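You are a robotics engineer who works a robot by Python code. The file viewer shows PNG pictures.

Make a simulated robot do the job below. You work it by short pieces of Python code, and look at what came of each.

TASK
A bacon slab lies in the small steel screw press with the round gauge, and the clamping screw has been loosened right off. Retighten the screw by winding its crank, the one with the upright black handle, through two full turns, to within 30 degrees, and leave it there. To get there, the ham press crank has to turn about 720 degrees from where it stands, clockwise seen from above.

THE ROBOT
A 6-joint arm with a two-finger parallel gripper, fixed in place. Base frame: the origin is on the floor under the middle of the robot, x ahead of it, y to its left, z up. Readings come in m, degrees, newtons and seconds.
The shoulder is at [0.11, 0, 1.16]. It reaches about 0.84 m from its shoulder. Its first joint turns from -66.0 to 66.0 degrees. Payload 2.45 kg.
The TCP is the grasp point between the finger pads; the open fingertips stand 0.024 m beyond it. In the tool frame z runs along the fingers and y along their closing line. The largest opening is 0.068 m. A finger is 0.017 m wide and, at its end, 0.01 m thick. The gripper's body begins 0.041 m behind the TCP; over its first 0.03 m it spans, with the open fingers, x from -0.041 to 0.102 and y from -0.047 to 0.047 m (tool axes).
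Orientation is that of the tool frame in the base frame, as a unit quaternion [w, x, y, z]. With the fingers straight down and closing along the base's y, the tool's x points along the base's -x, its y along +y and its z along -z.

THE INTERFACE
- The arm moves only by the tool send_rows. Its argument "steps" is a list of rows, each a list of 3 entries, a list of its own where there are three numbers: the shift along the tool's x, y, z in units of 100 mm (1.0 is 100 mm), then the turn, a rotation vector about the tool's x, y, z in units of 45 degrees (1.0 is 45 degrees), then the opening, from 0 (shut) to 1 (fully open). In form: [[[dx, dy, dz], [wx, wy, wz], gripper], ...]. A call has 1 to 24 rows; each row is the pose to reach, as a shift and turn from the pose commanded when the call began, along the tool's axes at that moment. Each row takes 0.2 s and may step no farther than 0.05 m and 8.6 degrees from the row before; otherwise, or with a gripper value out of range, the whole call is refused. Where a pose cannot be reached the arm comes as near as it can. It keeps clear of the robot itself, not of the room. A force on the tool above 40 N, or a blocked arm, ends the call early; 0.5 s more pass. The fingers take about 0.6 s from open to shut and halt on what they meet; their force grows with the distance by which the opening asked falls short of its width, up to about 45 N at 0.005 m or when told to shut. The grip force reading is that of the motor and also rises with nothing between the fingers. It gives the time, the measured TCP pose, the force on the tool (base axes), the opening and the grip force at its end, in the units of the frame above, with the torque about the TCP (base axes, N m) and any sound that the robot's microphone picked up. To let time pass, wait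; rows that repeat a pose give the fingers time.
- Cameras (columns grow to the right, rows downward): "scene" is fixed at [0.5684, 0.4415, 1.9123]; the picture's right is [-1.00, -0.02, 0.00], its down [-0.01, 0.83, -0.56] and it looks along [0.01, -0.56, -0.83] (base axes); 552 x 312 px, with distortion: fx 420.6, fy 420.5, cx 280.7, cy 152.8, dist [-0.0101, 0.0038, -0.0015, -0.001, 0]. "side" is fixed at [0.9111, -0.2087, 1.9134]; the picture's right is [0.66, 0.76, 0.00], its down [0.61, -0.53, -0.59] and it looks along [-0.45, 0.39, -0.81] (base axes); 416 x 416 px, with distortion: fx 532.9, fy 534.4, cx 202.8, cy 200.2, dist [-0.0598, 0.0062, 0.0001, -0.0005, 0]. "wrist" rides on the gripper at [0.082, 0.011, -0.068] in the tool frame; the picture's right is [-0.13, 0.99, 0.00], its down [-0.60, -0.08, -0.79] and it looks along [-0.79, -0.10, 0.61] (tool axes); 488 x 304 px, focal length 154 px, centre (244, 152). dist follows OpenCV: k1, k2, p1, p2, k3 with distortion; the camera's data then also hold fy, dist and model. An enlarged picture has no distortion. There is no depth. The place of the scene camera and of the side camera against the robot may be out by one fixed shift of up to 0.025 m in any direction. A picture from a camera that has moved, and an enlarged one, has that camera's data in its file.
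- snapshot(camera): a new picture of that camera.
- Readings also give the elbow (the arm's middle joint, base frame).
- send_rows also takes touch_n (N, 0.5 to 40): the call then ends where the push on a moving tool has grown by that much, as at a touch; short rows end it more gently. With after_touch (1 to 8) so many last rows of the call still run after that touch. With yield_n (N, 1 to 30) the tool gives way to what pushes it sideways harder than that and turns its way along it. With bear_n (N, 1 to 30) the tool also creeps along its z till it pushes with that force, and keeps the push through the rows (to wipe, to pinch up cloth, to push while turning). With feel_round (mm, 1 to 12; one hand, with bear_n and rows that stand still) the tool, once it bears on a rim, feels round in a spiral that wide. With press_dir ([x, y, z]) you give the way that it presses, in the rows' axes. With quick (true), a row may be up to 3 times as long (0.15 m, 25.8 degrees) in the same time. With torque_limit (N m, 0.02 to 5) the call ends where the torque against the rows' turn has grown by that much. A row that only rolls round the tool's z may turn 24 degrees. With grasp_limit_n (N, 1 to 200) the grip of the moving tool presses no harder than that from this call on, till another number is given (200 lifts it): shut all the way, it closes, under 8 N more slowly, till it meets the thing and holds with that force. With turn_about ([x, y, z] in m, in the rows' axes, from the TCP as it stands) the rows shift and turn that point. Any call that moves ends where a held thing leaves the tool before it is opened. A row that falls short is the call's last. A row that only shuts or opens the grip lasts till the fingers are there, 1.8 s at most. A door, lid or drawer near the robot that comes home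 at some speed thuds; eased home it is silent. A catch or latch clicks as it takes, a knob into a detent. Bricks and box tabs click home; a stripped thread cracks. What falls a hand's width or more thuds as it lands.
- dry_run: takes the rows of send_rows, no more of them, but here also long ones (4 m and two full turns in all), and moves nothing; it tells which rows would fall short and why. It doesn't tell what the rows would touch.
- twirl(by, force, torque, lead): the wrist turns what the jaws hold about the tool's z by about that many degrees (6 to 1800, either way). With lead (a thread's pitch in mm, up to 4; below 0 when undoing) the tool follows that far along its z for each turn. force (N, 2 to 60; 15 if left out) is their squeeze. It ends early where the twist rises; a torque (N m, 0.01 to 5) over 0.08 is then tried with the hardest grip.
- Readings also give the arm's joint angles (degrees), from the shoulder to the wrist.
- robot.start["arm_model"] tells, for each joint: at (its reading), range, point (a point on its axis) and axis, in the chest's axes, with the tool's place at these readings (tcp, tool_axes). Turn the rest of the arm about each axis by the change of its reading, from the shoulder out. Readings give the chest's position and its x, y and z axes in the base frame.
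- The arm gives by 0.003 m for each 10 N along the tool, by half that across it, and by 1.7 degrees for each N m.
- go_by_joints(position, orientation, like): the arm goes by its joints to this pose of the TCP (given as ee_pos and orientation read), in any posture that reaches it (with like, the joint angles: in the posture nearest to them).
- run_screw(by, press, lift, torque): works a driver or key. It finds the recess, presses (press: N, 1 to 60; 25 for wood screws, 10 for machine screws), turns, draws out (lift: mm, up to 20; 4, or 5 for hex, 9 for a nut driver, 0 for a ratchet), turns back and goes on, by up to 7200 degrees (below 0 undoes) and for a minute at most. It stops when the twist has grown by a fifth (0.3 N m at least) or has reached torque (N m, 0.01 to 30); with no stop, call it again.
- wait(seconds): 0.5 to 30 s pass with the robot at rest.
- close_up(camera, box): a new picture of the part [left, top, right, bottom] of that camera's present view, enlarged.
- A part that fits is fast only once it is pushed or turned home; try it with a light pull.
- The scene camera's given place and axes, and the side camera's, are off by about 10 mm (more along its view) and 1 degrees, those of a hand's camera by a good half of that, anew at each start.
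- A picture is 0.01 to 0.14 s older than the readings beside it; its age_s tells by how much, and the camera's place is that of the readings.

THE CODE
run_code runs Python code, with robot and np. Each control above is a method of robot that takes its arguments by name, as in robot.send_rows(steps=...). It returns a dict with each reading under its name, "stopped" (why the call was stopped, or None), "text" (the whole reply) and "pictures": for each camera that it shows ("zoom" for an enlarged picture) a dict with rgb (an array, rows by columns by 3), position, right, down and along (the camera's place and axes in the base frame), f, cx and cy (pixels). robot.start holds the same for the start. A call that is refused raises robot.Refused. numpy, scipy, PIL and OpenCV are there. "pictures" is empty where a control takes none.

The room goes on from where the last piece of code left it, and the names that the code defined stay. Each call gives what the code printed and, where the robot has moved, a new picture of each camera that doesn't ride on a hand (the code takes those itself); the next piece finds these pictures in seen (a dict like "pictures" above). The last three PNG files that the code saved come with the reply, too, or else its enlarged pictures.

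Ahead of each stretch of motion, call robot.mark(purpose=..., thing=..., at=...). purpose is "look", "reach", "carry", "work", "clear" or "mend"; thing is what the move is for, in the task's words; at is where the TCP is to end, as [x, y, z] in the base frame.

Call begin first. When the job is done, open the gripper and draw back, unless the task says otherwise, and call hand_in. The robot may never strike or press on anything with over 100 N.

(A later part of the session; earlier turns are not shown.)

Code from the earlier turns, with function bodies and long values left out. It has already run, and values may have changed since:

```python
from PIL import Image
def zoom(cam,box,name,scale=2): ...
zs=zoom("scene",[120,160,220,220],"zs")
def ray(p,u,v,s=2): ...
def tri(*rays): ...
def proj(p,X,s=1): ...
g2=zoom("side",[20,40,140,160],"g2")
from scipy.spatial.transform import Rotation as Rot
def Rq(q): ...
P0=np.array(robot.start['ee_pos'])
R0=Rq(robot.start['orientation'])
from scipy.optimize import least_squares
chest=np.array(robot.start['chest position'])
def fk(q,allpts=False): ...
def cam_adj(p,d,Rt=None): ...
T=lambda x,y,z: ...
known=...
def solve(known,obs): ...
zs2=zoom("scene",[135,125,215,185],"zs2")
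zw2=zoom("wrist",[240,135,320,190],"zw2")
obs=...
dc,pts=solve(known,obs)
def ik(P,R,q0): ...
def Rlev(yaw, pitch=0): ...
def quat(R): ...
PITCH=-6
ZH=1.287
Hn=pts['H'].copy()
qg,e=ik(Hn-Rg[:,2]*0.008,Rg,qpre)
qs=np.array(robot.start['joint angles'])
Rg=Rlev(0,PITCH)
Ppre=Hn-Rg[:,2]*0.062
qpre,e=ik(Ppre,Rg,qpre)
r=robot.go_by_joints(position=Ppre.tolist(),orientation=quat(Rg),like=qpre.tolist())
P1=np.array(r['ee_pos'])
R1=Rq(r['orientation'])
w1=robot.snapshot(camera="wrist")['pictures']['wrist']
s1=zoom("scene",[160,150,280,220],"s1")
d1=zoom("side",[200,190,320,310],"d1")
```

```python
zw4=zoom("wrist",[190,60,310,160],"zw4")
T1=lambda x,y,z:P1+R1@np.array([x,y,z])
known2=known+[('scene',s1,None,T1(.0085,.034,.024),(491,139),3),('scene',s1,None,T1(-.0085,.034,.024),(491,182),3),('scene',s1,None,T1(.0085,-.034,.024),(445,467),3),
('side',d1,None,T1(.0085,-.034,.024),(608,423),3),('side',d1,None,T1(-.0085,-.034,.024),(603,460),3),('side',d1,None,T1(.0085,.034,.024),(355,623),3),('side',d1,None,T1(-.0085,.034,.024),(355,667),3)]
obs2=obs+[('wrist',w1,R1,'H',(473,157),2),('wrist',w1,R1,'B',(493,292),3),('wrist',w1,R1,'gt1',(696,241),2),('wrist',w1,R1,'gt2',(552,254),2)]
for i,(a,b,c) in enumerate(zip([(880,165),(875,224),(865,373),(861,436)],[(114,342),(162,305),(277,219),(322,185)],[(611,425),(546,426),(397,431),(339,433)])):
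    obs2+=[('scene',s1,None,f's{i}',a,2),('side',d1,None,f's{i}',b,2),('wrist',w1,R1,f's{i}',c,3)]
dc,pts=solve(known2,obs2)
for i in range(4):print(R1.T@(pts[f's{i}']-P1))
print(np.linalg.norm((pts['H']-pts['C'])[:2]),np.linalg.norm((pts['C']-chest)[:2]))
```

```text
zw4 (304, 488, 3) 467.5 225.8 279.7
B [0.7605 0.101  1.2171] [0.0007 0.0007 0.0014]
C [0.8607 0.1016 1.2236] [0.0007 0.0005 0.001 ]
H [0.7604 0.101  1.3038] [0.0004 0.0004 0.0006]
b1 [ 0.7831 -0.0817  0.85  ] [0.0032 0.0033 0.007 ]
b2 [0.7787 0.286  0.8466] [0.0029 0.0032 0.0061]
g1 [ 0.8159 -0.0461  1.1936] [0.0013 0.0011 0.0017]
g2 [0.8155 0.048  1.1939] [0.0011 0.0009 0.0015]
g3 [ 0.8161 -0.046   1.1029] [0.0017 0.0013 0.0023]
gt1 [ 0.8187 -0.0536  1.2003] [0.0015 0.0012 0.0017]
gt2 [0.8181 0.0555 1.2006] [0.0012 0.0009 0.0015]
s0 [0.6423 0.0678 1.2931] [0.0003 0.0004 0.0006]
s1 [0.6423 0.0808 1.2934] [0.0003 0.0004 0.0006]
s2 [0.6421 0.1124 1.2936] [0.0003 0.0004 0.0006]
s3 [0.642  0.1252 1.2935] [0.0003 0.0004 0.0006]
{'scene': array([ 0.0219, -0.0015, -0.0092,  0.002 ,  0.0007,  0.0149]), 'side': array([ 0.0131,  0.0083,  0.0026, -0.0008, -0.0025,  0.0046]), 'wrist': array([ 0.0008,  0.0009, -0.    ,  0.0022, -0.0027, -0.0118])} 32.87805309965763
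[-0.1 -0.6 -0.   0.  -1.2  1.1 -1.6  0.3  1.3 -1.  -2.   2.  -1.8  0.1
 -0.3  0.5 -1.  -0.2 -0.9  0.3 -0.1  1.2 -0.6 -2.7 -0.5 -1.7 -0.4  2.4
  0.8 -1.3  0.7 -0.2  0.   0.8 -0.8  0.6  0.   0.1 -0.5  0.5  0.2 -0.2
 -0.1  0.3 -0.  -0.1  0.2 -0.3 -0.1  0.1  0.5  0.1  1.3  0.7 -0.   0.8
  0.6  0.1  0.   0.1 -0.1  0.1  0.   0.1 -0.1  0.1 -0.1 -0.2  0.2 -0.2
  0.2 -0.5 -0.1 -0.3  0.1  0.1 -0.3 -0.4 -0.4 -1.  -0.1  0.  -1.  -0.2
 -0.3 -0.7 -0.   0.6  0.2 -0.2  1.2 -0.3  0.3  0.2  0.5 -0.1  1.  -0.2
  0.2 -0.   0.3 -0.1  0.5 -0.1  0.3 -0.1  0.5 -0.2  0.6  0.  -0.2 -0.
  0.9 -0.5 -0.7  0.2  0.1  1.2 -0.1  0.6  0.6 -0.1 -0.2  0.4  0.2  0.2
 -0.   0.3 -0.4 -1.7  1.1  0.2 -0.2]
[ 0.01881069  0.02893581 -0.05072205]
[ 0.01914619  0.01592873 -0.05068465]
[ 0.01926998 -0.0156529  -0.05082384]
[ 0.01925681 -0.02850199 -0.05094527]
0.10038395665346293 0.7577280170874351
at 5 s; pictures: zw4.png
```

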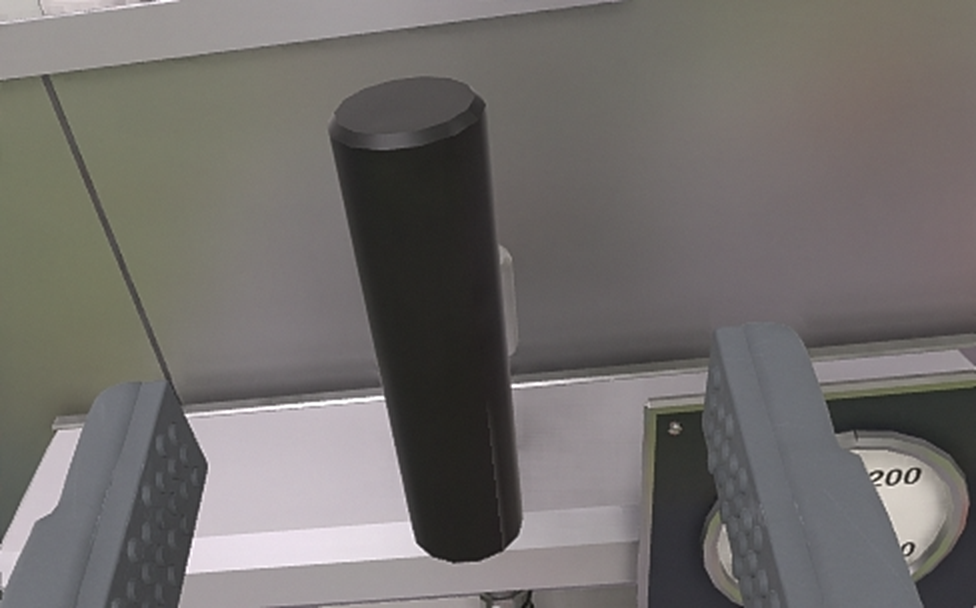

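```python
g2a=cam_adj(g2,dc['side'])
for uv in [(300,415),(445,330),(345,553),(485,475)]:
    o,d=ray(g2a,*uv);o=R0.T@(o-P0);d=R0.T@d;print((o+d*(-.041-o[0])/d[0]).round(4))
wa=cam_adj(zw4,dc['wrist'],R1)
print('handle dia',157/2/wa['f']*((pts['H']-wa['position'])@wa['along']))
Pc,Rc=Ppre.copy(),Rg.copy()
def row(P,R,g,Pc_=None,Rc_=None):
    Pc_=Pc if Pc_ is None else Pc_;Rc_=Rc if Rc_ is None else Rc_
    return [(Rc_.T@(P-Pc_)/.1).tolist(),(np.degrees(Rot.from_matrix(Rc_.T@R).as_rotvec())/45).tolist(),float(g)]
for dist in (.655,.658,.660,.661,.662,.6625,.664,.668):
    az=np.radians(8.5);R=Rlev(8.5-9.6,PITCH)
    zw_=1.28-0.177*R[2,2];h=np.sqrt(dist**2-(zw_-chest[2])**2)
    P=np.array([chest[0]+h*np.cos(az),chest[1]+h*np.sin(az),zw_])+R[:,2]*.177
    rows=[row(Pc+(P-Pc)*s,R,1) for s in (.3,.6,.8,.9,.95,.98,1)]
    o=robot.dry_run(steps=rows)
    q,e=ik(P,R,[-8,70,0,25,50,-12,130])
    print(dist,P.round(4),q.round(1),round(e,2),np.linalg.norm((P+R@[-.0085,-.034,.024]-chest)[:2]).round(4),o['text'])
print(o.keys())
```

```text
[-0.041  -0.0162 -0.0771]
[-0.041   0.013  -0.0789]
[-0.041  -0.0151 -0.044 ]
[-0.041   0.0141 -0.0444]
handle dia 0.02314847535710859
0.655 [0.9257 0.0927 1.28  ] [ -8.5  66.9   0.   27.2  43.5 -13.9 136.3] 0.0 0.8506 every row is in reach
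0.658 [0.9287 0.0931 1.28  ] [ -8.5  68.9   0.   23.4  49.1 -12.7 130.6] 0.0 0.8537 every row is in reach
0.66 [0.9307 0.0934 1.28  ] [ -8.5  70.7   0.   20.   54.9 -11.7 124.6] 0.0 0.8557 every row is in reach
0.661 [0.9317 0.0936 1.28  ] [ -8.5  71.9   0.   17.7  59.3 -11.1 120.1] 0.0 0.8567 every row is in reach
0.662 [0.9327 0.0937 1.28  ] [ -8.5  73.6   0.   14.5  66.5 -10.4 112.9] 0.0 0.8577 every row is in reach
0.6625 [0.9332 0.0938 1.28  ] [ -8.5  75.4   0.   11.1  75.1  -9.9 104.1] 0.0 0.8582 every row is in reach
0.664 [0.9347 0.094  1.28  ] [ -8.5  76.    0.    9.9  78.   -9.7 101.2] 1.45 0.8597 every row is in reach
0.668 [0.9387 0.0946 1.28  ] [ -8.4  76.1   0.    9.9  77.1  -9.5 102.1] 5.41 0.8638 would fall short: row 7 (row 7: the arm is stretched; short by 0.005 m and 0.0 degrees; no clear posture reaches the last pose from here)
dict_keys(['stopped', 'text', 'would fall short', 'pictures'])
at 5 s; pictures: scene, side
```

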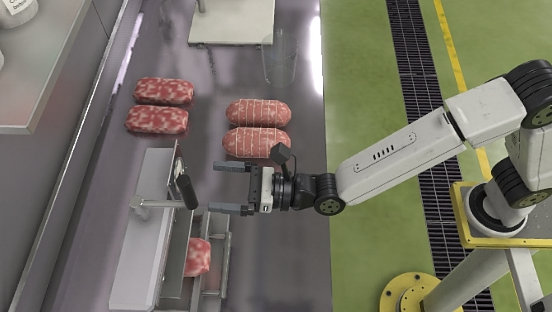

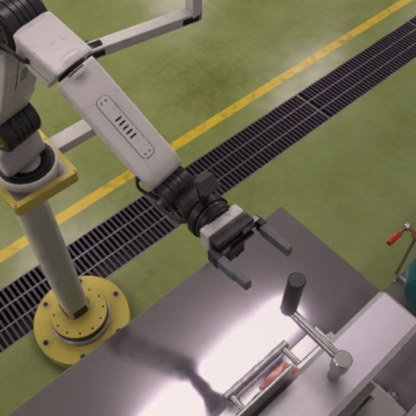

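```python
CC=np.array([0.8603,0.1014]);RR=0.100;A0=180.3;ZH=1.282;DEP=0.010;RH=0.0115
def hpos(phi):
    a=np.radians(A0-phi);return np.array([CC[0]+RR*np.cos(a),CC[1]+RR*np.sin(a),ZH])
def held(phi):
    h=hpos(phi);az=np.degrees(np.arctan2(h[1]-chest[1],h[0]-chest[0]))
    R=Rlev(az-8,PITCH);return h-R[:,2]*DEP,R
log=[]
def go(poses,**kw):
    global Pc,Rc,last
    rows=[row(*p) for p in poses]
    r=robot.send_rows(steps=rows,**kw);last=r
    if r['stopped'] is None: Pc,Rc=poses[-1][0].copy(),poses[-1][1].copy()
    else: Pc,Rc=np.array(r['ee_pos']),Rq(r['orientation'])
    print(r['text']);print('err',(np.array(r['ee_pos'])-poses[-1][0]).round(4),np.degrees(Rot.from_matrix(Rq(r['orientation'])@poses[-1][1].T).as_rotvec()).round(2))
    log.append(r);return r
Pg,Rg2=held(0)
poses=[]
for s,g in zip((.15,.4,.65,.85,.97,1),(.95,.85,.75,.65,.58,.52)):
    P=Pc+(Pg-Pc)*s;P[1]=Pc[1]+(Pg[1]-Pc[1])*min(1,s*1.5)
    poses.append((P,Rg2,g))
poses.append((Pg,Rg2,0))
robot.mark(purpose="reach",thing="black handle of the ham press crank",at=Pg.tolist())
r=go(poses,grasp_limit_n=30)
def look(tag):
    global wz,sz,dz
    wz=zoom("wrist",[170,50,330,210],"w"+tag)
    sz=zoom("scene",[60,135,260,265],"s"+tag)
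    dz=zoom("side",[230,230,416,416],"d"+tag)
look('2')
```

```text
t: 7.4
ee_pos: [0.7505, 0.1002, 1.28]
orientation: [-0.005, 0.669, 0.004, 0.743]
force: [-0.2, 0.2, -0.9]
wrist_torque: [-0.01, -0.03, 0.0]
finger_gap: 0.0238
grasp_force: 27.0
joint angles: [-11.9, 27.6, 0.0, 95.8, 17.2, -40.7, 165.7]
elbow: [0.2784, 0.0359, 1.4273]
joints allow a turn about the tool's z of: [0.0, -330.0]
chest position: [0.1098, 0.0004, 1.1594]
chest axes: [[1.0, 0.0, 0.0], [0.0, 1.0, 0.0], [0.0, 0.0, 1.0]]
err [ 0.0001 -0.0005 -0.001 ] [ 0.04  0.   -0.05]
w2 (304, 488, 3) 292.2 232.6 193.8
s2 (315, 552, 3) 1013.2 567.1 42.7
d2 (416, 416, 3) 1164.7 -59.6 -64.5
at 7 s; pictures: scene, side, w2.png, s2.png, d2.png
```

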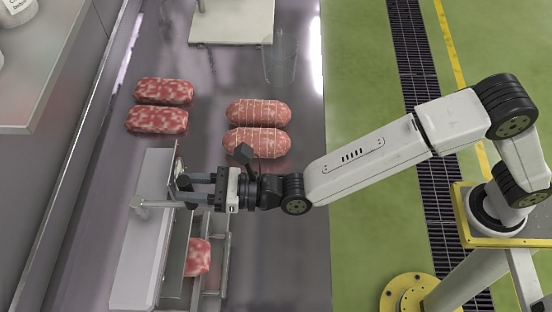

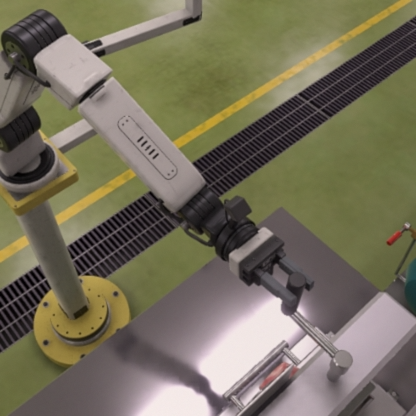

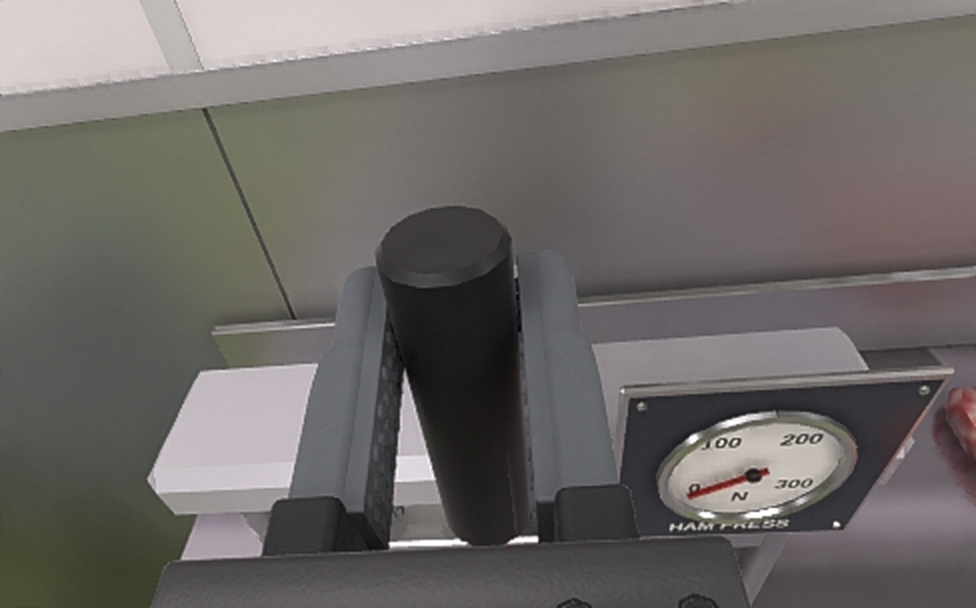

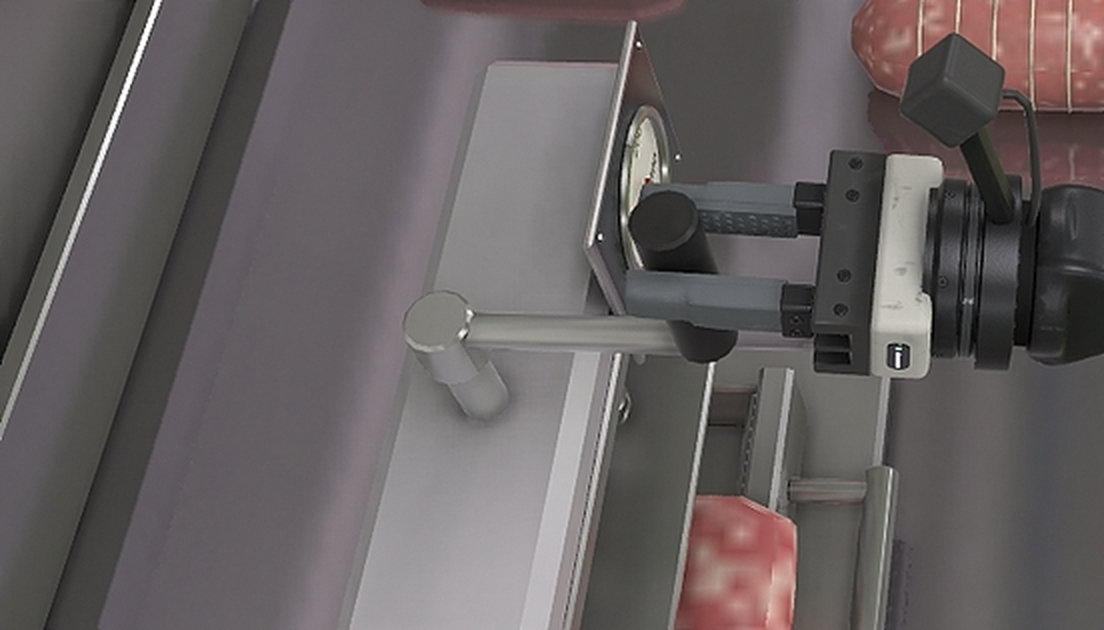

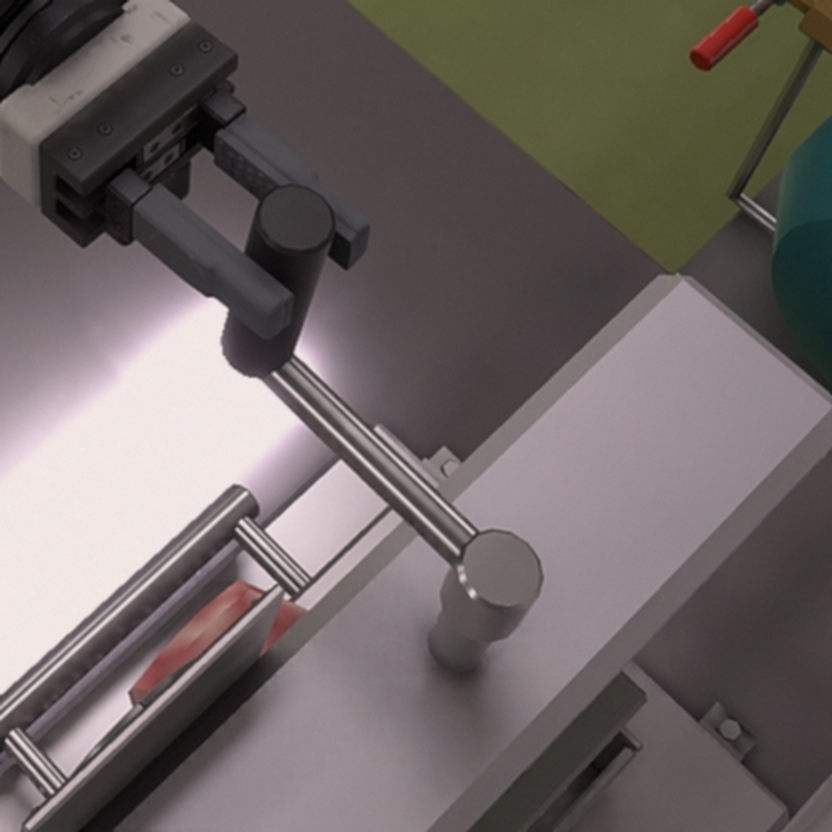

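```python
RH=0.012
phis=[3,9]+list(np.arange(16.5,85,7.5))+[90]
poses=[held(p)+(0,) for p in phis]
o=robot.dry_run(steps=[row(*p) for p in poses]);print(o['text'])
if not o['would fall short']:
    robot.mark(purpose="work",thing="ham press crank",at=poses[-1][0].tolist())
    r=go(poses);look('3')
```

```text
every row is in reach
Traceback (most recent call last):
  File "code13", line 6, in <module>
    if not o['would fall short']:
           ~^^^^^^^^^^^^^^^^^^^^
KeyError: 'would fall short'
at 7 s; pictures: scene, side
```

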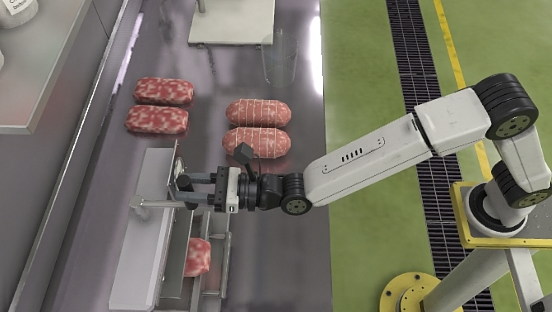

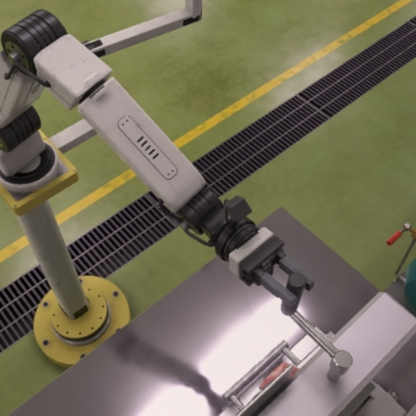

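```python
robot.mark(purpose="work",thing="ham press crank",at=poses[-1][0].tolist())
r=go(poses);look('3')
```

```text
t: 10.6
ee_pos: [0.847, 0.1988, 1.2809]
orientation: [-0.04, 0.67, 0.036, 0.741]
force: [-6.6, -2.3, 0.9]
wrist_torque: [-0.05, 0.07, -0.38]
finger_gap: 0.0238
grasp_force: 28.5
joint angles: [-17.8, 48.7, 0.0, 60.4, 25.7, -27.3, 155.6]
elbow: [0.3527, 0.0792, 1.3475]
joints allow a turn about the tool's z of: [10.0, -330.0]
chest position: [0.1096, 0.0003, 1.1594]
chest axes: [[1.0, 0.0, 0.0002], [0.0, 1.0, 0.0001], [-0.0002, -0.0001, 1.0]]
err [-0.0029 -0.0014 -0.0001] [-0.01  0.24 -0.84]
w3 (304, 488, 3) 292.2 232.6 193.8
s3 (315, 552, 3) 1013.2 567.1 42.7
d3 (416, 416, 3) 1164.7 -59.6 -64.5
at 11 s; pictures: scene, side, w3.png, s3.png, d3.png
```

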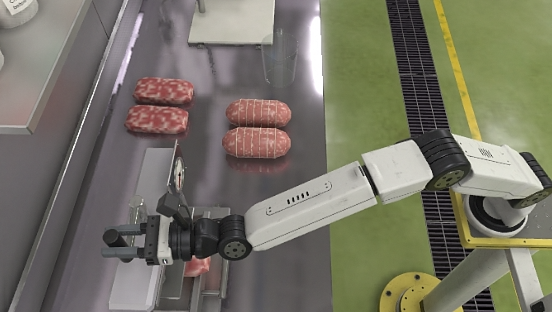

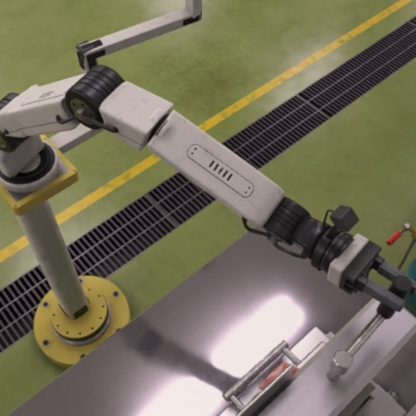

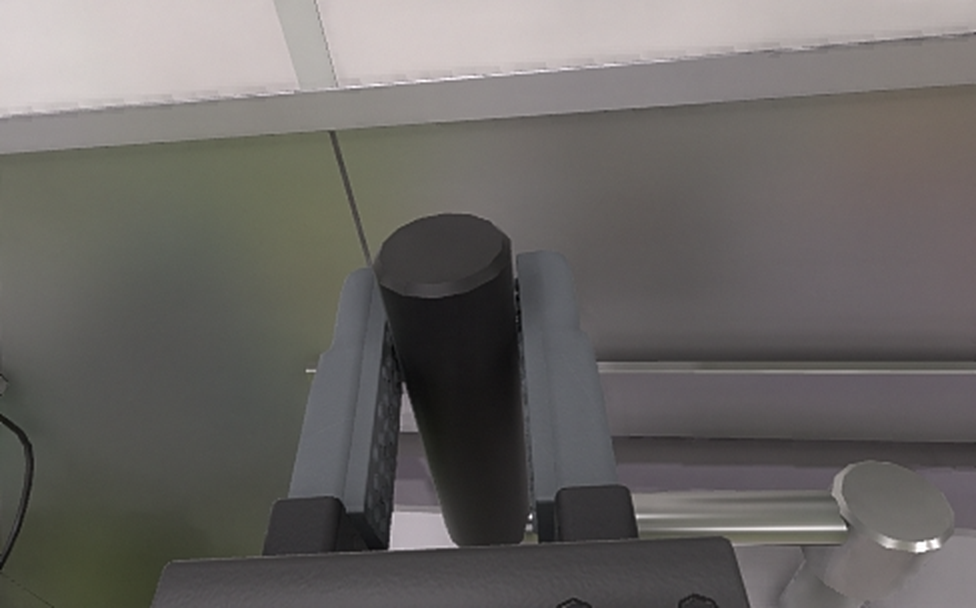

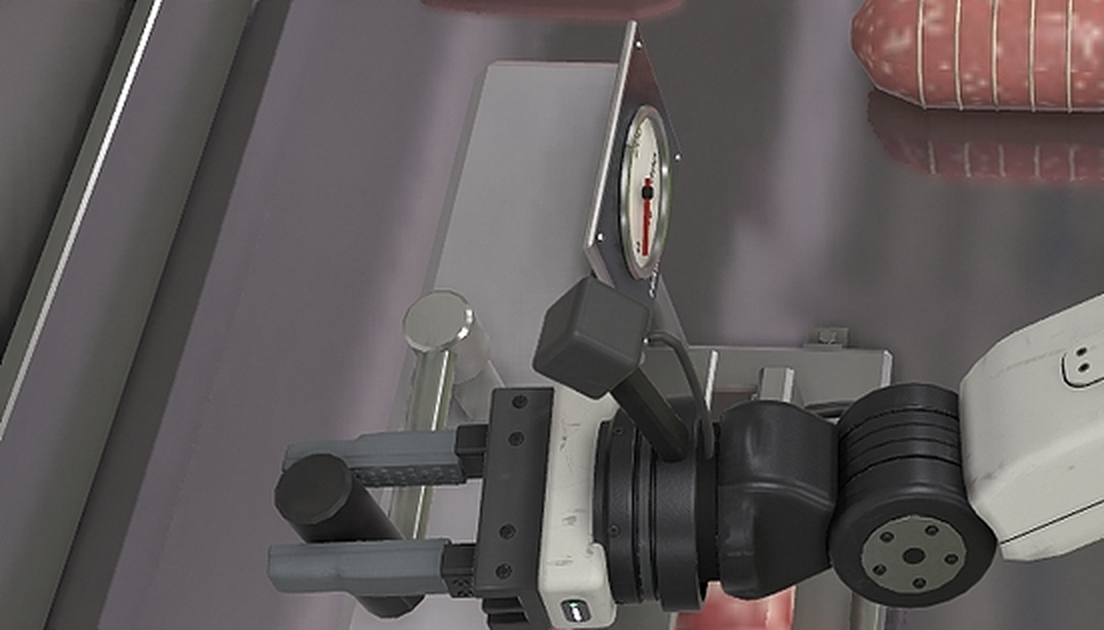

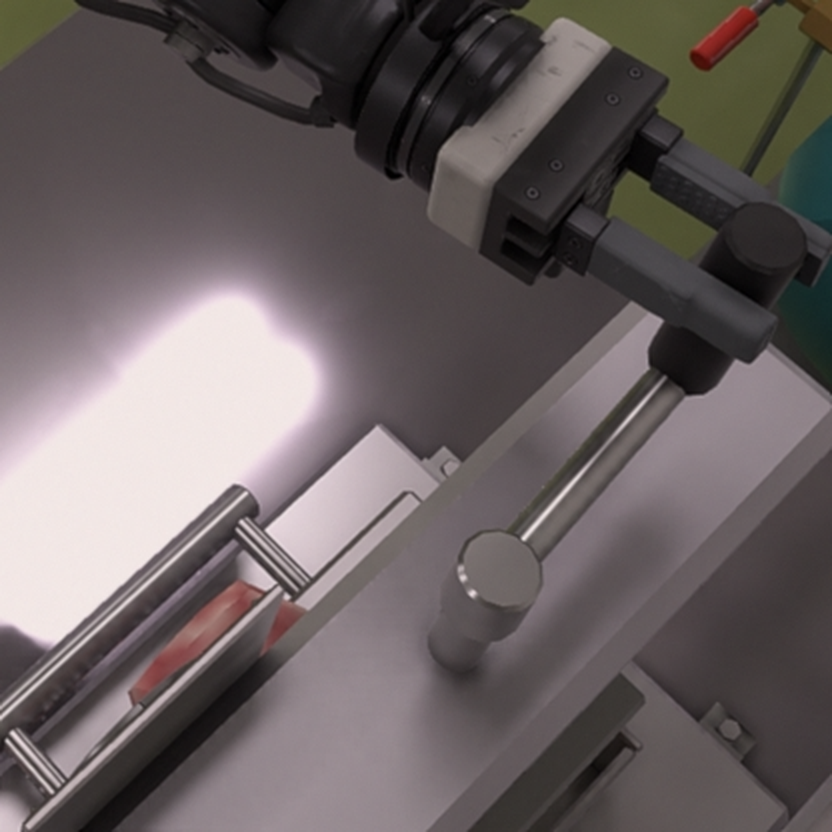

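```python
def onplane(p,cam,uv,z,Rt=None):
    o,d=ray(cam_adj(p,dc[cam],Rt),*uv);return o+d*(z-o[2])/d[2]
def rep(h,r):
    P=np.array(r['ee_pos']);R=Rq(r['orientation']);hh=h.copy();hh[2]=ZH
    v=h[:2]-CC;print(h.round(4),'r',np.linalg.norm(v).round(4),'phi',((A0-np.degrees(np.arctan2(v[1],v[0])))%360).round(1),'in tool',(R.T@(hh-P)).round(4))
rep(onplane(wz,'wrist',(443,252),1.3038,Rq(r['orientation'])),r)
rep(onplane(sz,'scene',(313,489),1.3038),r)
rep(onplane(dz,'side',(765,237),1.3038),r)
print(onplane(wz,'wrist',(893,503),1.2236,Rq(r['orientation'])),onplane(sz,'scene',(438,320),1.2236),onplane(dz,'side',(500,570),1.2236))

def sm(x,a,b):
    s=np.clip((x-a)/(b-a),0,1);return s*s*(3-2*s)
ZT=1.2835   # height of the fingertips
def frame(phi):
    h=hpos(phi);az=np.degrees(np.arctan2(h[1]-chest[1],h[0]-chest[0]))
    yaw=az-8;R=Rlev(yaw,PITCH)
    beta=A0-phi-yaw     # tangent in the tool's plane: 0 right, 90 forward
    return h,R,yaw,beta
def pose(phi,yh,over,gap):
    # yh: handle to the right of the tool axis; over: handle axis beyond the fingertips
    h,R,yaw,beta=frame(phi);f=np.array([np.cos(np.radians(yaw)),np.sin(np.radians(yaw)),0])
    tip=h-R[:,1]*yh-f*(over+.0009);tip[2]=ZT
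    return tip-R[:,2]*.024,R,gap/.068
GAP=.034
def farplan(phi):
    p=phi%360;beta=frame(p)[3]
    al=12+4*sm(p,120,170)
    bn=np.clip(beta+al,0,90)
    over=RH*np.sin(np.radians(min(beta+al,90)))
    if p>178: over=np.interp(p,[178,186,194,202,210,218,226,234,242,360],[.0039,.0024,-.0002,-.0045,-.0105,-.0175,-.0225,-.0245,-.025,-.025])
    lat=np.sqrt(RH**2-max(over,0)**2)
    return -GAP/2+lat,over,GAP
q=np.array(r['joint angles'])
for p in np.arange(90,250,7.5):
    a=farplan(p);P,R,g=pose(p,*a);q,e=ik(P,R,q)
    print(p,round(frame(p)[3],1),np.round(a,4),P.round(4),q.round(1),round(e,2),np.linalg.norm(P-.177*R[:,2]-chest).round(4))
```

```text
[0.8515 0.2    1.3038] r 0.099 phi 85.2 in tool [ 0.0006 -0.0007  0.0047]
[0.8548 0.2012 1.3038] r 0.1 phi 87.2 in tool [ 0.0003 -0.0016  0.0081]
[0.8539 0.2014 1.3038] r 0.1002 phi 86.6 in tool [ 0.0004 -0.0019  0.0072]
[0.85908957 0.10178231 1.2236    ] [0.86062073 0.10132307 1.2236    ] [0.8609713  0.10144101 1.2236    ]
90.0 83.3 [-0.017  0.012  0.034] [0.8254 0.18   1.281 ] [-16.3  43.    0.   70.3  18.4 -30.6 163.1] 0.0 0.5728
97.5 76.1 [-0.0166  0.012   0.034 ] [0.8383 0.1798 1.281 ] [-16.   45.5   0.   65.9  19.4 -28.9 161.9] 0.0 0.5851
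105.0 69.0 [-0.0151  0.0119  0.034 ] [0.8509 0.1791 1.281 ] [-15.7  48.1   0.   61.3  20.9 -27.1 160.2] 0.0 0.5971
112.5 62.0 [-0.0137  0.0115  0.034 ] [0.8633 0.1767 1.281 ] [-15.3  50.8   0.   56.6  22.7 -25.2 158.2] 0.0 0.6085
120.0 55.1 [-0.0123  0.0111  0.034 ] [0.8753 0.1727 1.281 ] [-14.8  53.5   0.   51.6  24.9 -23.2 155.9] 0.0 0.6192
127.5 48.2 [-0.0111  0.0104  0.034 ] [0.8865 0.1672 1.281 ] [-14.2  56.3   0.   46.6  27.5 -21.2 153.1] 0.0 0.6289
135.0 41.5 [-0.01    0.0097  0.034 ] [0.8969 0.1602 1.281 ] [-13.6  59.1   0.   41.6  30.7 -19.3 149.7] 0.0 0.6375
142.5 34.7 [-0.009  0.009  0.034] [0.9061 0.1519 1.281 ] [-12.9  61.8   0.   36.5  34.7 -17.3 145.5] 0.0 0.6449
150.0 28.0 [-0.0082  0.0081  0.034 ] [0.9141 0.1424 1.281 ] [-12.1  64.6   0.   31.4  39.6 -15.5 140.4] 0.0 0.651
157.5 21.4 [-0.0074  0.0072  0.034 ] [0.9207 0.132  1.281 ] [-11.3  67.2   0.   26.4  45.8 -13.8 134. ] 0.0 0.6557
165.0 14.7 [-0.0067  0.0061  0.034 ] [0.9259 0.1208 1.281 ] [-10.5  69.8   0.   21.5  53.4 -12.3 126.2] 0.0 0.6591
172.5 8.1 [-0.006   0.0049  0.034 ] [0.9297 0.1091 1.281 ] [ -9.6  72.1   0.   17.2  61.8 -11.3 117.6] 0.0 0.6612
180.0 1.5 [-0.0055  0.0035  0.034 ] [0.9319 0.097  1.281 ] [ -8.8  73.3   0.   14.9  66.9 -10.8 112.4] 0.0 0.6619
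187.5 -5.1 [-0.0052  0.0019  0.034 ] [0.9327 0.0847 1.281 ] [ -8.   72.3   0.   16.8  62.7 -11.2 116.7] 0.0 0.6613
195.0 -11.8 [-0.005  -0.0007  0.034 ] [0.9328 0.0722 1.281 ] [ -7.1  70.9   0.   19.4  57.5 -11.8 122. ] 0.0 0.6603
202.5 -18.5 [-0.005  -0.0049  0.034 ] [0.9327 0.0599 1.281 ] [ -6.2  69.9   0.   21.4  53.7 -12.3 125.9] 0.0 0.6592
210.0 -25.2 [-0.005  -0.0105  0.034 ] [0.9325 0.048  1.281 ] [ -5.4  69.1   0.   22.9  50.9 -12.7 128.7] 0.0 0.6583
217.5 -32.0 [-0.005  -0.0171  0.034 ] [0.9318 0.0367 1.281 ] [ -4.6  68.1   0.   24.8  47.8 -13.2 131.9] 0.0 0.657
225.0 -38.8 [-0.005  -0.0219  0.034 ] [0.928  0.0264 1.281 ] [ -3.9  65.5   0.   29.6  41.3 -14.8 138.6] 0.0 0.6528
232.5 -45.8 [-0.005  -0.0241  0.034 ] [0.9204 0.0175 1.281 ] [ -3.3  61.9   0.   36.3  34.6 -17.2 145.6] 0.0 0.645
240.0 -52.7 [-0.005  -0.0249  0.034 ] [0.9103 0.0101 1.281 ] [ -2.8  58.2   0.   43.2  29.7 -19.9 150.7] 0.0 0.6349
247.5 -59.8 [-0.005 -0.025  0.034] [0.8986 0.0042 1.281 ] [ -2.4  54.7   0.   49.5  26.3 -22.4 154.4] 0.0 0.6234
at 11 s; pictures: none, as the robot has not moved
```

```python
import math,time
GAP=.031
def plan(phi):
    # returns yh, over, gap (gap 0 = hold)
    p=phi%360;beta=frame(p)[3]
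    if 100<=p<232:
        yh,over,g=farplan(p);return yh,over,g
    if p>=232 and p<338:
        yh=(-GAP/2+RH)*(1-sm(p,232,247))
        over=np.interp(p,[226,234,242,262,338],[-.0225,-.0245,-.025,-.025,-.025+RH*np.radians(76)])
        return yh,over,0
    # right finger pushes, the handle slides out past its tip, the left tip takes over
    s=p-360 if p>=338 else p
    beta=beta%360
    o0=-.025+RH*np.radians(76)
    bn=beta+12
    over=RH*np.sin(np.radians(bn)) if bn<160 else np.interp(s,[-22,-12,4,18,28],[o0,o0+.0021,-.002,.0018,.0041])
    lat=np.sqrt(RH**2-max(over,0)**2)
    g=float(np.interp(s,[25,65],[GAP,.015]))
    yh=g/2-lat
    if s>75:
        g=float(np.interp(s,[100,140],[.015,GAP]))
    return yh,over,g
def plan2(phi):
    p=phi%360
    if phi>360 and 75<p<160:
        beta=frame(p)[3];g=float(np.interp(p,[115,155],[.015,GAP]))
        al=12+4*sm(p,120,170)
        yr=g/2+RH*np.cos(np.radians(beta+12));yl=-g/2+RH*np.cos(np.radians(beta+al))
        w=sm(p,75,115);yh=yr*(1-w)+yl*w
        lat=max(0,g/2-abs(yh));return yh,np.sqrt(RH**2-lat**2),g
    if phi<100:return farplan(phi)
    return plan(phi)
def sim(poses,phi0,mu=1.,T0=.3,Ng=15,dC=(0,0),rc=.001,start=None):
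    c=CC+np.array(dC);a=math.radians(A0-phi0);w=0
    keys=[]
    for P,R,g in [start]+poses:
        tip=P+R[:,2]*.024;keys.append((tip[0],tip[1],math.atan2(R[1,2],R[0,2]),g*.068))
    ey=ez=vy=vz=0;gap=max(keys[0][3],.0238);dt=5e-4;n=400;out=[];st=[0,0];K=4e4
    for k in range(1,len(keys)):
        A,B=keys[k-1],keys[k];mx=0
        vx_,vy_=(B[0]-A[0])/.2,(B[1]-A[1])/.2
        for i in range(n):
            s=(i+1)/n;x=A[0]+(B[0]-A[0])*s;y=A[1]+(B[1]-A[1])*s;yw=A[2]+(B[2]-A[2])*s
            tg=max(B[3],2*RH-2*Ng/K);gap+=max(-.05*dt,min(.1*dt,tg-gap))
            fx,fy=math.cos(yw),math.sin(yw);rx,ry=fy,-fx
            hx,hy=c[0]+RR*math.cos(a),c[1]+RR*math.sin(a);tx,ty=math.sin(a),-math.cos(a)
            Y=(hx-x)*rx+(hy-y)*ry-ey;Z=(hx-x)*fx+(hy-y)*fy-ez-.0009
            tY,tZ=tx*rx+ty*ry,tx*fx+ty*fy
            VY=w*RR*tY-(vx_*rx+vy_*ry)-vy;VZ=w*RR*tZ-(vx_*fx+vy_*fy)-vz
            FY=FZ=M=0
            for j,sg in enumerate((-1,1)):
                lo,hi=sorted((sg*(gap/2+rc),sg*(gap/2+.01-rc)))
                dy=Y-min(max(Y,lo),hi);dz=Z-min(Z,-rc);d=math.hypot(dy,dz)+1e-12;pen=RH+rc-d
                if pen>0:
                    ny,nz=dy/d,dz/d;N=max(0,K*pen-30*(VY*ny+VZ*nz));sy,sz=-nz,ny
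                    vs=VY*sy+VZ*sz+w*RH;st[j]=max(-mu*N/K,min(mu*N/K,st[j]+vs*dt));f=-K*st[j]
                    FY+=N*ny+f*sy;FZ+=N*nz+f*sz;M+=f*RH
                else: st[j]=0
            M+=RR*(FY*tY+FZ*tZ)
            w+=(M-.02*w)*dt/.004;w-=math.copysign(min(abs(w),T0*dt/.004),w);a-=w*dt
            vy+=(-FY-6667*ey-150*vy)*dt;vz+=(-FZ-3333*ez-110*vz)*dt;ey+=vy*dt;ez+=vz*dt
            mx=max(mx,math.hypot(FY,FZ))
        out.append((A0-math.degrees(a),mx,Y,Z))
    return np.array(out)
ph=np.arange(94,600,7.5)
ps=[pose(p,*plan2(p)) for p in ph]
st0=pose(87,-GAP/2,.0135,GAP)
t0=time.time();res=[]
for kw in (dict(mu=.6),dict(mu=1),dict(mu=1.4),dict(mu=1,T0=1,Ng=25,rc=.003),dict(mu=1,dC=(.0015,.0015)),dict(mu=1,dC=(-.0015,-.0015)),dict(mu=1,dC=(.0015,-.0015))):
    res.append(sim(ps,87,start=st0,**kw))
print(time.time()-t0)
for i,p in enumerate(ph):
    print(p,(np.array(plan2(p))*1000).round(1),' | '.join(f"{o[i,0]-p:5.1f} {o[i,1]:3.0f}N {o[i,3]*1000:3.0f}" for o in res))
```

```text
4 |  -0.4   4N   4 |  -0.4   5N   4 |  -1.4  13N   3 |  -0.1   4N   6 |  -1.0   4N   2 |  -1.7   4N   5
184.0 [-3.8  2.8 31. ]  -0.4   4N   3 |  -0.4   4N   2 |  -0.3   5N   2 |  -1.2  13N   1 |   0.1   4N   4 |  -1.1   4N   1 |  -1.6   4N   4
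191.5 [-3.5  0.6 31. ]  -0.4   4N   1 |  -0.4   4N   1 |  -0.3   5N   0 |  -1.2  13N  -0 |   0.3   4N   3 |  -1.2   4N  -1 |  -1.4   4N   2
199.0 [-3.5 -2.9 31. ]  -0.3   4N  -2 |  -0.4   5N  -2 |  -0.4   7N  -1 |  -1.1  11N  -2 |   0.5   7N  -0 |  -1.3   5N  -3 |  -1.3   7N   1
206.5 [-3.5 -7.9 31. ]  -0.4   5N  -7 |  -0.5   7N  -6 |  -0.5   9N  -5 |  -1.4  18N  -4 |   0.5   7N  -5 |  -1.4   6N  -7 |  -1.3   7N  -4
214.0 [ -3.5 -14.   31. ]  -0.5   5N -13 |  -0.6   8N -12 |  -0.8  14N -10 |  -2.0  26N  -7 |   0.4   9N -11 |  -1.7   8N -12 |  -1.5   8N  -9
221.5 [ -3.5 -19.7  31. ]  -0.7   7N -18 |  -1.0  12N -16 |  -1.6  24N -13 |  -2.8  34N -10 |   0.1  13N -16 |  -2.0  11N -17 |  -1.9  11N -14
229.0 [ -3.5 -23.2  31. ]  -1.0   9N -21 |  -1.6  18N -18 |  -2.4  29N -14 |  -3.8  39N -12 |  -0.5  20N -18 |  -2.7  16N -18 |  -2.5  16N -16
236.5 [ -2.7 -24.7   0. ]   0.7  14N -24 |  -0.4  25N -20 |  -1.3  36N -16 |  -2.9  47N -13 |   0.8  28N -19 |  -1.5  23N -20 |  -1.3  23N -17
244.0 [ -0.4 -25.    0. ]  -0.5  13N -25 |  -1.9  24N -21 |  -3.0  34N -17 |  -4.9  44N -14 |  -0.7  27N -20 |  -3.1  21N -21 |  -2.9  21N -18
251.5 [ -0. -25.   0.]  -1.1   6N -24 |  -2.0  14N -22 |  -3.4  24N -18 |  -5.5  35N -15 |  -0.8  18N -22 |  -3.3  11N -22 |  -3.0  12N -20
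259.0 [ -0. -25.   0.]  -1.6   7N -23 |  -1.7   9N -24 |  -3.5  17N -20 |  -5.9  28N -16 |  -0.4  14N -23 |  -4.0   7N -21 |  -3.4   8N -19
266.5 [ -0.  -24.1   0. ]  -2.0   7N -22 |  -2.1   8N -22 |  -2.8  12N -21 |  -5.7  23N -18 |   0.6  12N -25 |  -4.4   7N -20 |  -3.8   8N -18
274.0 [ -0.  -22.5   0. ]  -2.0   6N -20 |  -2.1   7N -21 |  -2.9   9N -20 |  -5.9  19N -16 |   2.3  12N -27 |  -4.4   8N -18 |  -3.8   7N -16
281.5 [ -0.  -20.9   0. ]  -2.0   5N -19 |  -2.1   7N -19 |  -2.9   9N -18 |  -6.0  16N -15 |   4.1  18N -29 |  -4.2  13N -16 |  -3.6  10N -14
289.0 [ -0.  -19.3   0. ]  -2.0   6N -17 |  -2.0   7N -17 |  -2.8   9N -16 |  -5.8  16N -13 |   5.4  30N -31 |  -3.8  17N -15 |  -3.4  14N -13
296.5 [ -0.  -17.8   0. ]  -1.8   7N -16 |  -1.9   9N -16 |  -2.5  11N -15 |  -5.5  20N -11 |   5.9  42N -32 |  -3.3  22N -13 |  -2.9  19N -11
304.0 [ -0.  -16.2   0. ]  -1.6   9N -14 |  -1.7  11N -14 |  -2.3  13N -13 |  -5.0  25N -10 |   5.7  54N -33 |  -2.8  26N -12 |  -2.4  22N -10
311.5 [ -0.  -14.6   0. ]  -1.4  10N -12 |  -1.5  12N -13 |  -2.0  15N -12 |  -4.4  28N  -8 |   3.0  59N -27 |  -2.2  28N -10 |  -2.0  24N  -8
319.0 [ -0.  -13.1   0. ]  -1.3  11N -11 |  -1.3  12N -11 |  -1.7  16N -10 |  -3.8  30N  -7 |   1.6  40N -23 |  -1.7  29N  -9 |  -1.5  25N  -7
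326.5 [ -0.  -11.5   0. ]  -1.1  11N  -9 |  -1.1  11N -10 |  -1.5  16N  -9 |  -3.2  29N  -5 |   0.8  37N -20 |  -1.2  28N  -7 |  -1.1  24N  -5
334.0 [-0.  -9.9  0. ]  -0.9  11N  -8 |  -1.0  11N  -8 |  -1.2  15N  -7 |  -2.7  30N  -4 |   0.3  34N -18 |  -0.9  27N  -5 |  -0.8  23N  -3
341.5 [ 3.5 -8.3 31. ]  -0.5  14N  -7 |  -0.7  19N  -6 |  -0.9  25N  -5 |  -2.2  39N  -2 |  -1.4  29N  -6 |   0.2  30N  -8 |   0.1  28N  -5
349.0 [ 3.5 -6.7 31. ]  -0.4   6N  -6 |  -0.5   9N  -5 |  -0.7  12N  -4 |  -1.9  27N  -0 |  -1.3   5N  -4 |   0.4  10N  -7 |   0.4  10N  -4
356.5 [ 3.5 -4.3 31. ]  -0.3   5N  -4 |  -0.3   7N  -3 |  -0.4  11N  -3 |  -1.7  25N   1 |  -1.2   5N  -3 |   0.5   7N  -5 |   0.5   7N  -2
364.0 [ 3.5 -2.  31. ]  -0.3   4N  -3 |  -0.3   5N  -2 |  -0.3   7N  -1 |  -1.7  22N   2 |  -1.1   4N  -1 |   0.5   4N  -4 |   0.6   5N  -1
371.5 [ 3.5  0.  31. ]  -0.3   4N  -1 |  -0.3   4N  -0 |  -0.3   6N   1 |  -1.9  20N   4 |  -1.2   4N   0 |   0.5   5N  -2 |   0.5   4N   1
379.0 [ 3.7  2.  31. ]  -0.4   4N   1 |  -0.4   5N   1 |  -0.4   4N   2 |  -2.2  18N   5 |  -1.4   5N   2 |   0.5   6N  -1 |   0.3   4N   3
386.5 [ 3.8  3.8 30.4]  -0.5   6N   3 |  -0.4   6N   3 |  -0.5   5N   4 |  -2.4  19N   6 |  -1.5   6N   4 |   0.6   8N   2 |   0.1   6N   5
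394.0 [ 3.   5.4 27.4]  -0.5   5N   5 |  -0.5   6N   5 |  -0.6   5N   5 |  -3.0  19N   8 |  -1.7   5N   5 |   0.6   7N   4 |  -0.1   5N   7
401.5 [ 2.4  6.9 24.4]  -0.7   5N   7 |  -0.6   6N   7 |  -0.8   5N   7 |  -3.6  24N   9 |  -1.9   5N   7 |   0.6   7N   6 |  -0.5   5N   8
409.0 [ 1.9  8.2 21.4]  -1.1   5N   8 |  -1.2   5N   8 |  -1.2   7N   8 |  -3.3  26N   9 |  -2.4   6N   8 |   0.2   6N   7 |  -1.2   6N   9
416.5 [ 1.7  9.3 18.4]  -1.8   4N   8 |  -1.8   4N   8 |  -1.8   5N   8 |  -3.5  17N   8 |  -3.0   4N   7 |  -0.5   4N   8 |  -1.7   5N   9
424.0 [ 1.5 10.3 15.4]  -2.3   3N   7 |  -2.3   4N   8 |  -2.3   5N   8 |  -3.9  14N   8 |  -3.7   4N   7 |  -1.0   4N   8 |  -2.2   4N   9
431.5 [ 2.7 11.  15. ]  -2.3   4N   8 |  -2.2   4N   8 |  -2.2   4N   8 |  -3.9  12N   8 |  -3.7   4N   7 |  -0.9   4N   9 |  -2.2   4N  10
439.0 [ 3.8 11.4 15. ]  -2.1   4N   9 |  -2.1   4N   9 |  -2.1   4N   9 |  -3.9  12N   8 |  -3.6   4N   8 |  -0.7   4N  10 |  -2.1   4N  10
446.5 [ 2.7 11.  15. ]  -3.0   4N   7 |  -2.9   4N   7 |  -2.8   4N   7 |  -5.0  12N   6 |  -5.0   4N   5 |  -1.0   4N   9 |  -2.5   4N   9
454.0 [ 0.3  9.6 15. ]  -5.5   9N   1 |  -5.3   9N   1 |  -5.2   9N   1 |  -7.4  16N   0 |  -6.5  17N   1 |  -3.1   4N   4 |  -4.7   4N   4
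461.5 [-2.3 10.8 15. ]  -6.3  33N  -0 |  -6.1  33N  -0 |  -6.1  33N   0 |  -8.3  38N  -1 |  -7.3  43N  -1 |  -4.9  22N   1 |  -6.6  24N   1
469.0 [-3.9 11.5 15. ]  -6.3  50N  -2 |  -6.2  50N  -2 |  -6.1  50N  -1 |  -8.2  56N  -3 |  -7.1  61N  -2 |  -5.1  38N  -1 |  -6.9  42N  -1
476.5 [-3.8 11.3 15.6]  -6.0  56N  -3 |  -5.9  55N  -3 |  -5.8  55N  -3 |  -7.8  63N  -5 |  -6.6  67N  -4 |  -5.0  43N  -2 |  -6.7  49N  -2
484.0 [-3.9 10.7 18.6]  -5.3  62N  -5 |  -5.1  62N  -5 |  -5.1  61N  -5 |  -6.9  70N  -6 |  -5.6  73N  -5 |  -4.5  49N  -4 |  -6.1  56N  -4
491.5 [-4.3 10.1 21.6]   0.5  67N   7 |  -4.2  67N  -6 |  -4.1  66N  -6 |  -5.8  76N  -8 |  -4.4  78N  -7 |  -3.8  54N  -5 |  -5.2  63N  -5
499.0 [-4.8  9.3 24.6]  -0.6   8N   9 |  -3.5  70N  -8 |  -3.4  70N  -8 |  -5.0  78N  -9 |  -3.5  82N  -9 |  -3.3  58N  -7 |  -4.5  66N  -7
506.5 [-5.4  8.5 27.6]  -0.6   7N   8 |  -0.3  70N  -1 |  -3.1  69N  -9 |  -4.5  78N -11 |   1.2  81N   4 |  -1.7  58N  -4 |  -3.1  67N  -6
514.0 [-6.   7.6 30.6]  -0.6   7N   7 |  -0.5  17N   7 |  -2.8  70N -11 |  -2.0  79N  -5 |  -0.6   9N   9 |  -0.7  26N   5 |  -1.8  39N   8
521.5 [-5.5  6.6 31. ]  -0.6   7N   6 |  -0.5   7N   6 |  -0.4  68N   6 |  -1.5  45N   5 |  -0.4   7N   8 |  -0.8   8N   4 |  -1.8   8N   7
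529.0 [-4.8  5.5 31. ]  -0.5   4N   5 |  -0.5   4N   5 |  -0.4   5N   5 |  -1.4  13N   4 |  -0.3   4N   7 |  -0.9   5N   3 |  -1.7   4N   6
536.5 [-4.3  4.2 31. ]  -0.5   4N   4 |  -0.4   4N   4 |  -0.4   5N   4 |  -1.4  13N   3 |  -0.1   4N   6 |  -1.0   4N   2 |  -1.7   4N   5
544.0 [-3.8  2.8 31. ]  -0.4   4N   3 |  -0.4   4N   2 |  -0.3   5N   2 |  -1.2  13N   1 |   0.1   4N   4 |  -1.1   4N   1 |  -1.6   4N   4
551.5 [-3.5  0.6 31. ]  -0.4   4N   1 |  -0.4   4N   1 |  -0.3   5N   0 |  -1.2  13N  -0 |   0.3   4N   3 |  -1.2   4N  -1 |  -1.4   4N   2
559.0 [-3.5 -2.9 31. ]  -0.3   4N  -2 |  -0.4   5N  -2 |  -0.4   7N  -1 |  -1.1  11N  -2 |   0.5   7N  -0 |  -1.3   5N  -3 |  -1.3   7N   1
566.5 [-3.5 -7.9 31. ]  -0.4   5N  -7 |  -0.5   7N  -6 |  -0.5   9N  -5 |  -1.4  18N  -4 |   0.5   7N  -5 |  -1.4   6N  -7 |  -1.3   7N  -4
574.0 [ -3.5 -14.   31. ]  -0.5   5N -13 |  -0.6   8N -12 |  -0.8  14N -10 |  -2.0  26N  -7 |   0.4   9N -11 |  -1.7   8N -12 |  -1.5   8N  -9
581.5 [ -3.5 -19.7  31. ]  -0.7   7N -18 |  -1.0  12N -16 |  -1.6  24N -13 |  -2.8  34N -10 |   0.1  13N -16 |  -2.0  11N -17 |  -1.9  11N -14
589.0 [ -3.5 -23.2  31. ]  -1.0   9N -21 |  -1.6  18N -18 |  -2.4  29N -14 |  -3.8  39N -12 |  -0.5  20N -18 |  -2.7  16N -18 |  -2.5  16N -16
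596.5 [ -2.7 -24.7   0. ]   0.7  14N -24 |  -0.4  25N -20 |  -1.3  36N -16 |  -2.9  47N -13 |   0.8  28N -19 |  -1.5  23N -20 |  -1.3  23N -17
at 11 s; pictures: none, as the robot has not moved
```

```python
def farplan(phi):
    p=phi%360;beta=frame(p)[3]
    al=12+4*sm(p,120,170)
    over=RH*np.sin(np.radians(min(beta+al,90)))
    lat=RH*np.cos(np.radians(beta+al))-0.002*(1-sm(p,90,125))
    if p>178:
        over=np.interp(p,[178,186,194,202,240],[.0039,.0024,.0003,-.002,-.010])
        lat=np.sqrt(RH**2-max(over,0)**2)
    return -GAP/2+lat,over,GAP
ph=np.arange(94,240,7.5);ps=[pose(p,*farplan(p)) for p in ph];st0=pose(87,farplan(87)[0],.014,GAP)
res=[sim(ps,87,start=st0,**kw) for kw in (dict(mu=.6),dict(mu=1),dict(mu=1.4),dict(mu=1,T0=1,rc=.003),dict(mu=1,dC=(.0015,.0015)),dict(mu=1,dC=(-.0015,-.0015)),dict(mu=1,dC=(-.0015,.0015)))]
for i,p in enumerate(ph):
    print(p,(np.array(farplan(p))*1000).round(1),' | '.join(f"{o[i,0]-p:5.1f} {o[i,1]:3.0f}N {o[i,3]*1000:3.0f}" for o in res))
if max(o[:,1].max() for o in res)<25:
    poses=[(Pc.copy(),Rc.copy(),GAP/.068),pose(87,0,-.007,GAP),pose(87,-.001,.008,GAP),pose(87,-.008,.015,GAP),pose(87,farplan(87)[0],.015,GAP)]
    poses+=[pose(p,*farplan(p)) for p in (91,98,105.5,113,120.5,128,135.5,143)]
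    o=robot.dry_run(steps=[row(*p) for p in poses]);print(o['text'])
    if 'would fall short' not in o:
        robot.mark(purpose="work",thing="ham press crank",at=poses[-1][0].tolist())
        r=go(poses);look('4')
```

```text
94.0 [-17.7  12.   31. ]  -0.6   9N  12 |  -0.6   9N  12 |  -0.6   9N  12 |  -1.9  13N  12 |  -1.6   9N  12 |   0.4   9N  12 |   0.2   9N  12
101.5 [-15.8  11.9  31. ]  -0.6   4N  12 |  -0.6   4N  12 |  -0.6   4N  12 |  -2.0  11N  12 |  -1.6   4N  12 |   0.3   5N  12 |   0.1   6N  12
109.0 [-13.7  11.7  31. ]  -0.7   4N  12 |  -0.7   6N  12 |  -0.8   7N  12 |  -2.2  11N  11 |  -1.6   5N  12 |   0.1   5N  11 |   0.0   7N  12
116.5 [-11.8  11.3  31. ]  -0.8   4N  11 |  -0.8   6N  11 |  -0.9   8N  12 |  -2.3  11N  11 |  -1.6   6N  12 |  -0.2   5N  11 |   0.1   7N  12
124.0 [-10.2  10.7  31. ]  -0.8   4N  11 |  -0.9   5N  11 |  -1.1   7N  11 |  -2.4  11N  10 |  -1.6   5N  12 |  -0.4   4N  10 |   0.1   6N  11
131.5 [-9.  10.1 31. ]  -0.8   4N  10 |  -0.9   5N  10 |  -1.0   7N  10 |  -2.4  11N  10 |  -1.4   5N  11 |  -0.5   4N   9 |   0.2   6N  11
139.0 [-8.   9.3 31. ]  -0.7   3N   9 |  -0.8   4N   9 |  -0.9   6N  10 |  -2.2  11N   9 |  -1.1   4N  11 |  -0.6   4N   8 |   0.2   6N  10
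146.5 [-7.1  8.5 31. ]  -0.6   4N   8 |  -0.7   3N   8 |  -0.8   5N   9 |  -2.0  11N   8 |  -0.9   3N  10 |  -0.6   3N   7 |   0.3   5N   9
154.0 [-6.2  7.6 31. ]  -0.6   4N   7 |  -0.6   4N   7 |  -0.7   4N   8 |  -1.8  12N   7 |  -0.6   4N   9 |  -0.7   4N   5 |   0.4   5N   8
161.5 [-5.5  6.6 31. ]  -0.6   4N   6 |  -0.5   4N   6 |  -0.6   4N   6 |  -1.6  12N   5 |  -0.4   4N   8 |  -0.8   5N   4 |   0.5   4N   6
169.0 [-4.8  5.5 31. ]  -0.5   4N   5 |  -0.5   4N   5 |  -0.5   4N   5 |  -1.5  13N   4 |  -0.3   4N   7 |  -0.9   5N   3 |   0.5   4N   5
176.5 [-4.3  4.2 31. ]  -0.5   4N   4 |  -0.4   4N   4 |  -0.4   5N   4 |  -1.4  13N   3 |  -0.1   4N   6 |  -1.0   4N   2 |   0.5   4N   4
184.0 [-3.8  2.8 31. ]  -0.4   4N   3 |  -0.4   4N   2 |  -0.4   5N   2 |  -1.2  13N   1 |   0.1   4N   4 |  -1.1   4N   1 |   0.5   5N   2
191.5 [-3.5  1.  31. ]  -0.4   3N   1 |  -0.4   4N   1 |  -0.3   5N   1 |  -1.1  13N  -0 |   0.3   4N   3 |  -1.2   4N  -1 |   0.5   5N   0
199.0 [-3.5 -1.1 31. ]  -0.3   4N  -1 |  -0.3   4N  -1 |  -0.3   4N  -1 |  -1.0  12N  -2 |   0.5   5N   1 |  -1.2   4N  -2 |   0.5   5N  -2
206.5 [-3.5 -2.9 31. ]  -0.4   5N  -2 |  -0.4   4N  -3 |  -0.3   4N  -3 |  -1.0  11N  -4 |   0.5   6N  -1 |  -1.3   4N  -4 |   0.4   7N  -3
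214.0 [-3.5 -4.5 31. ]  -0.4   5N  -4 |  -0.4   4N  -4 |  -0.4   3N  -4 |  -1.0  11N  -5 |   0.5   7N  -2 |  -1.3   4N  -5 |   0.3   7N  -5
221.5 [-3.5 -6.1 31. ]  -0.5   5N  -5 |  -0.4   4N  -6 |  -0.4   4N  -6 |  -1.1  11N  -7 |   0.4   8N  -4 |  -1.4   4N  -7 |   0.2   8N  -7
229.0 [-3.5 -7.7 31. ]  -0.6   5N  -7 |  -0.5   4N  -7 |  -0.4   4N  -8 |  -1.1  11N  -9 |   0.3   9N  -6 |  -1.6   4N  -8 |   0.1   9N  -8
236.5 [-3.5 -9.3 31. ]  -0.7   5N  -9 |  -0.5   4N  -9 |  -0.5   4N  -9 |  -1.2  11N -10 |   0.2   9N  -7 |  -1.8   4N  -9 |  -0.1   9N -10
every row is in reach
t: 14.2
ee_pos: [0.905, 0.1548, 1.2806]
orientation: [-0.022, 0.668, 0.017, 0.743]
force: [-4.3, 1.0, 0.2]
wrist_torque: [0.03, 0.02, 0.11]
finger_gap: 0.0305
grasp_force: 0.4
joint angles: [-13.1, 61.7, 0.0, 36.8, 34.6, -17.8, 145.8]
elbow: [0.3962, 0.0677, 1.2869]
joints allow a turn about the tool's z of: [20.0, -320.0]
chest position: [0.1096, 0.0004, 1.1594]
chest axes: [[1.0, 0.0, 0.0001], [0.0, 1.0, 0.0], [-0.0001, 0.0, 1.0]]
err [-0.0016  0.002  -0.0004] [ 0.24 -0.08  0.16]
w4 (304, 488, 3) 292.2 232.6 193.8
s4 (315, 552, 3) 1013.2 567.1 42.7
d4 (416, 416, 3) 1164.7 -59.6 -64.5
at 14 s; pictures: scene, side, w4.png, s4.png, d4.png
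```

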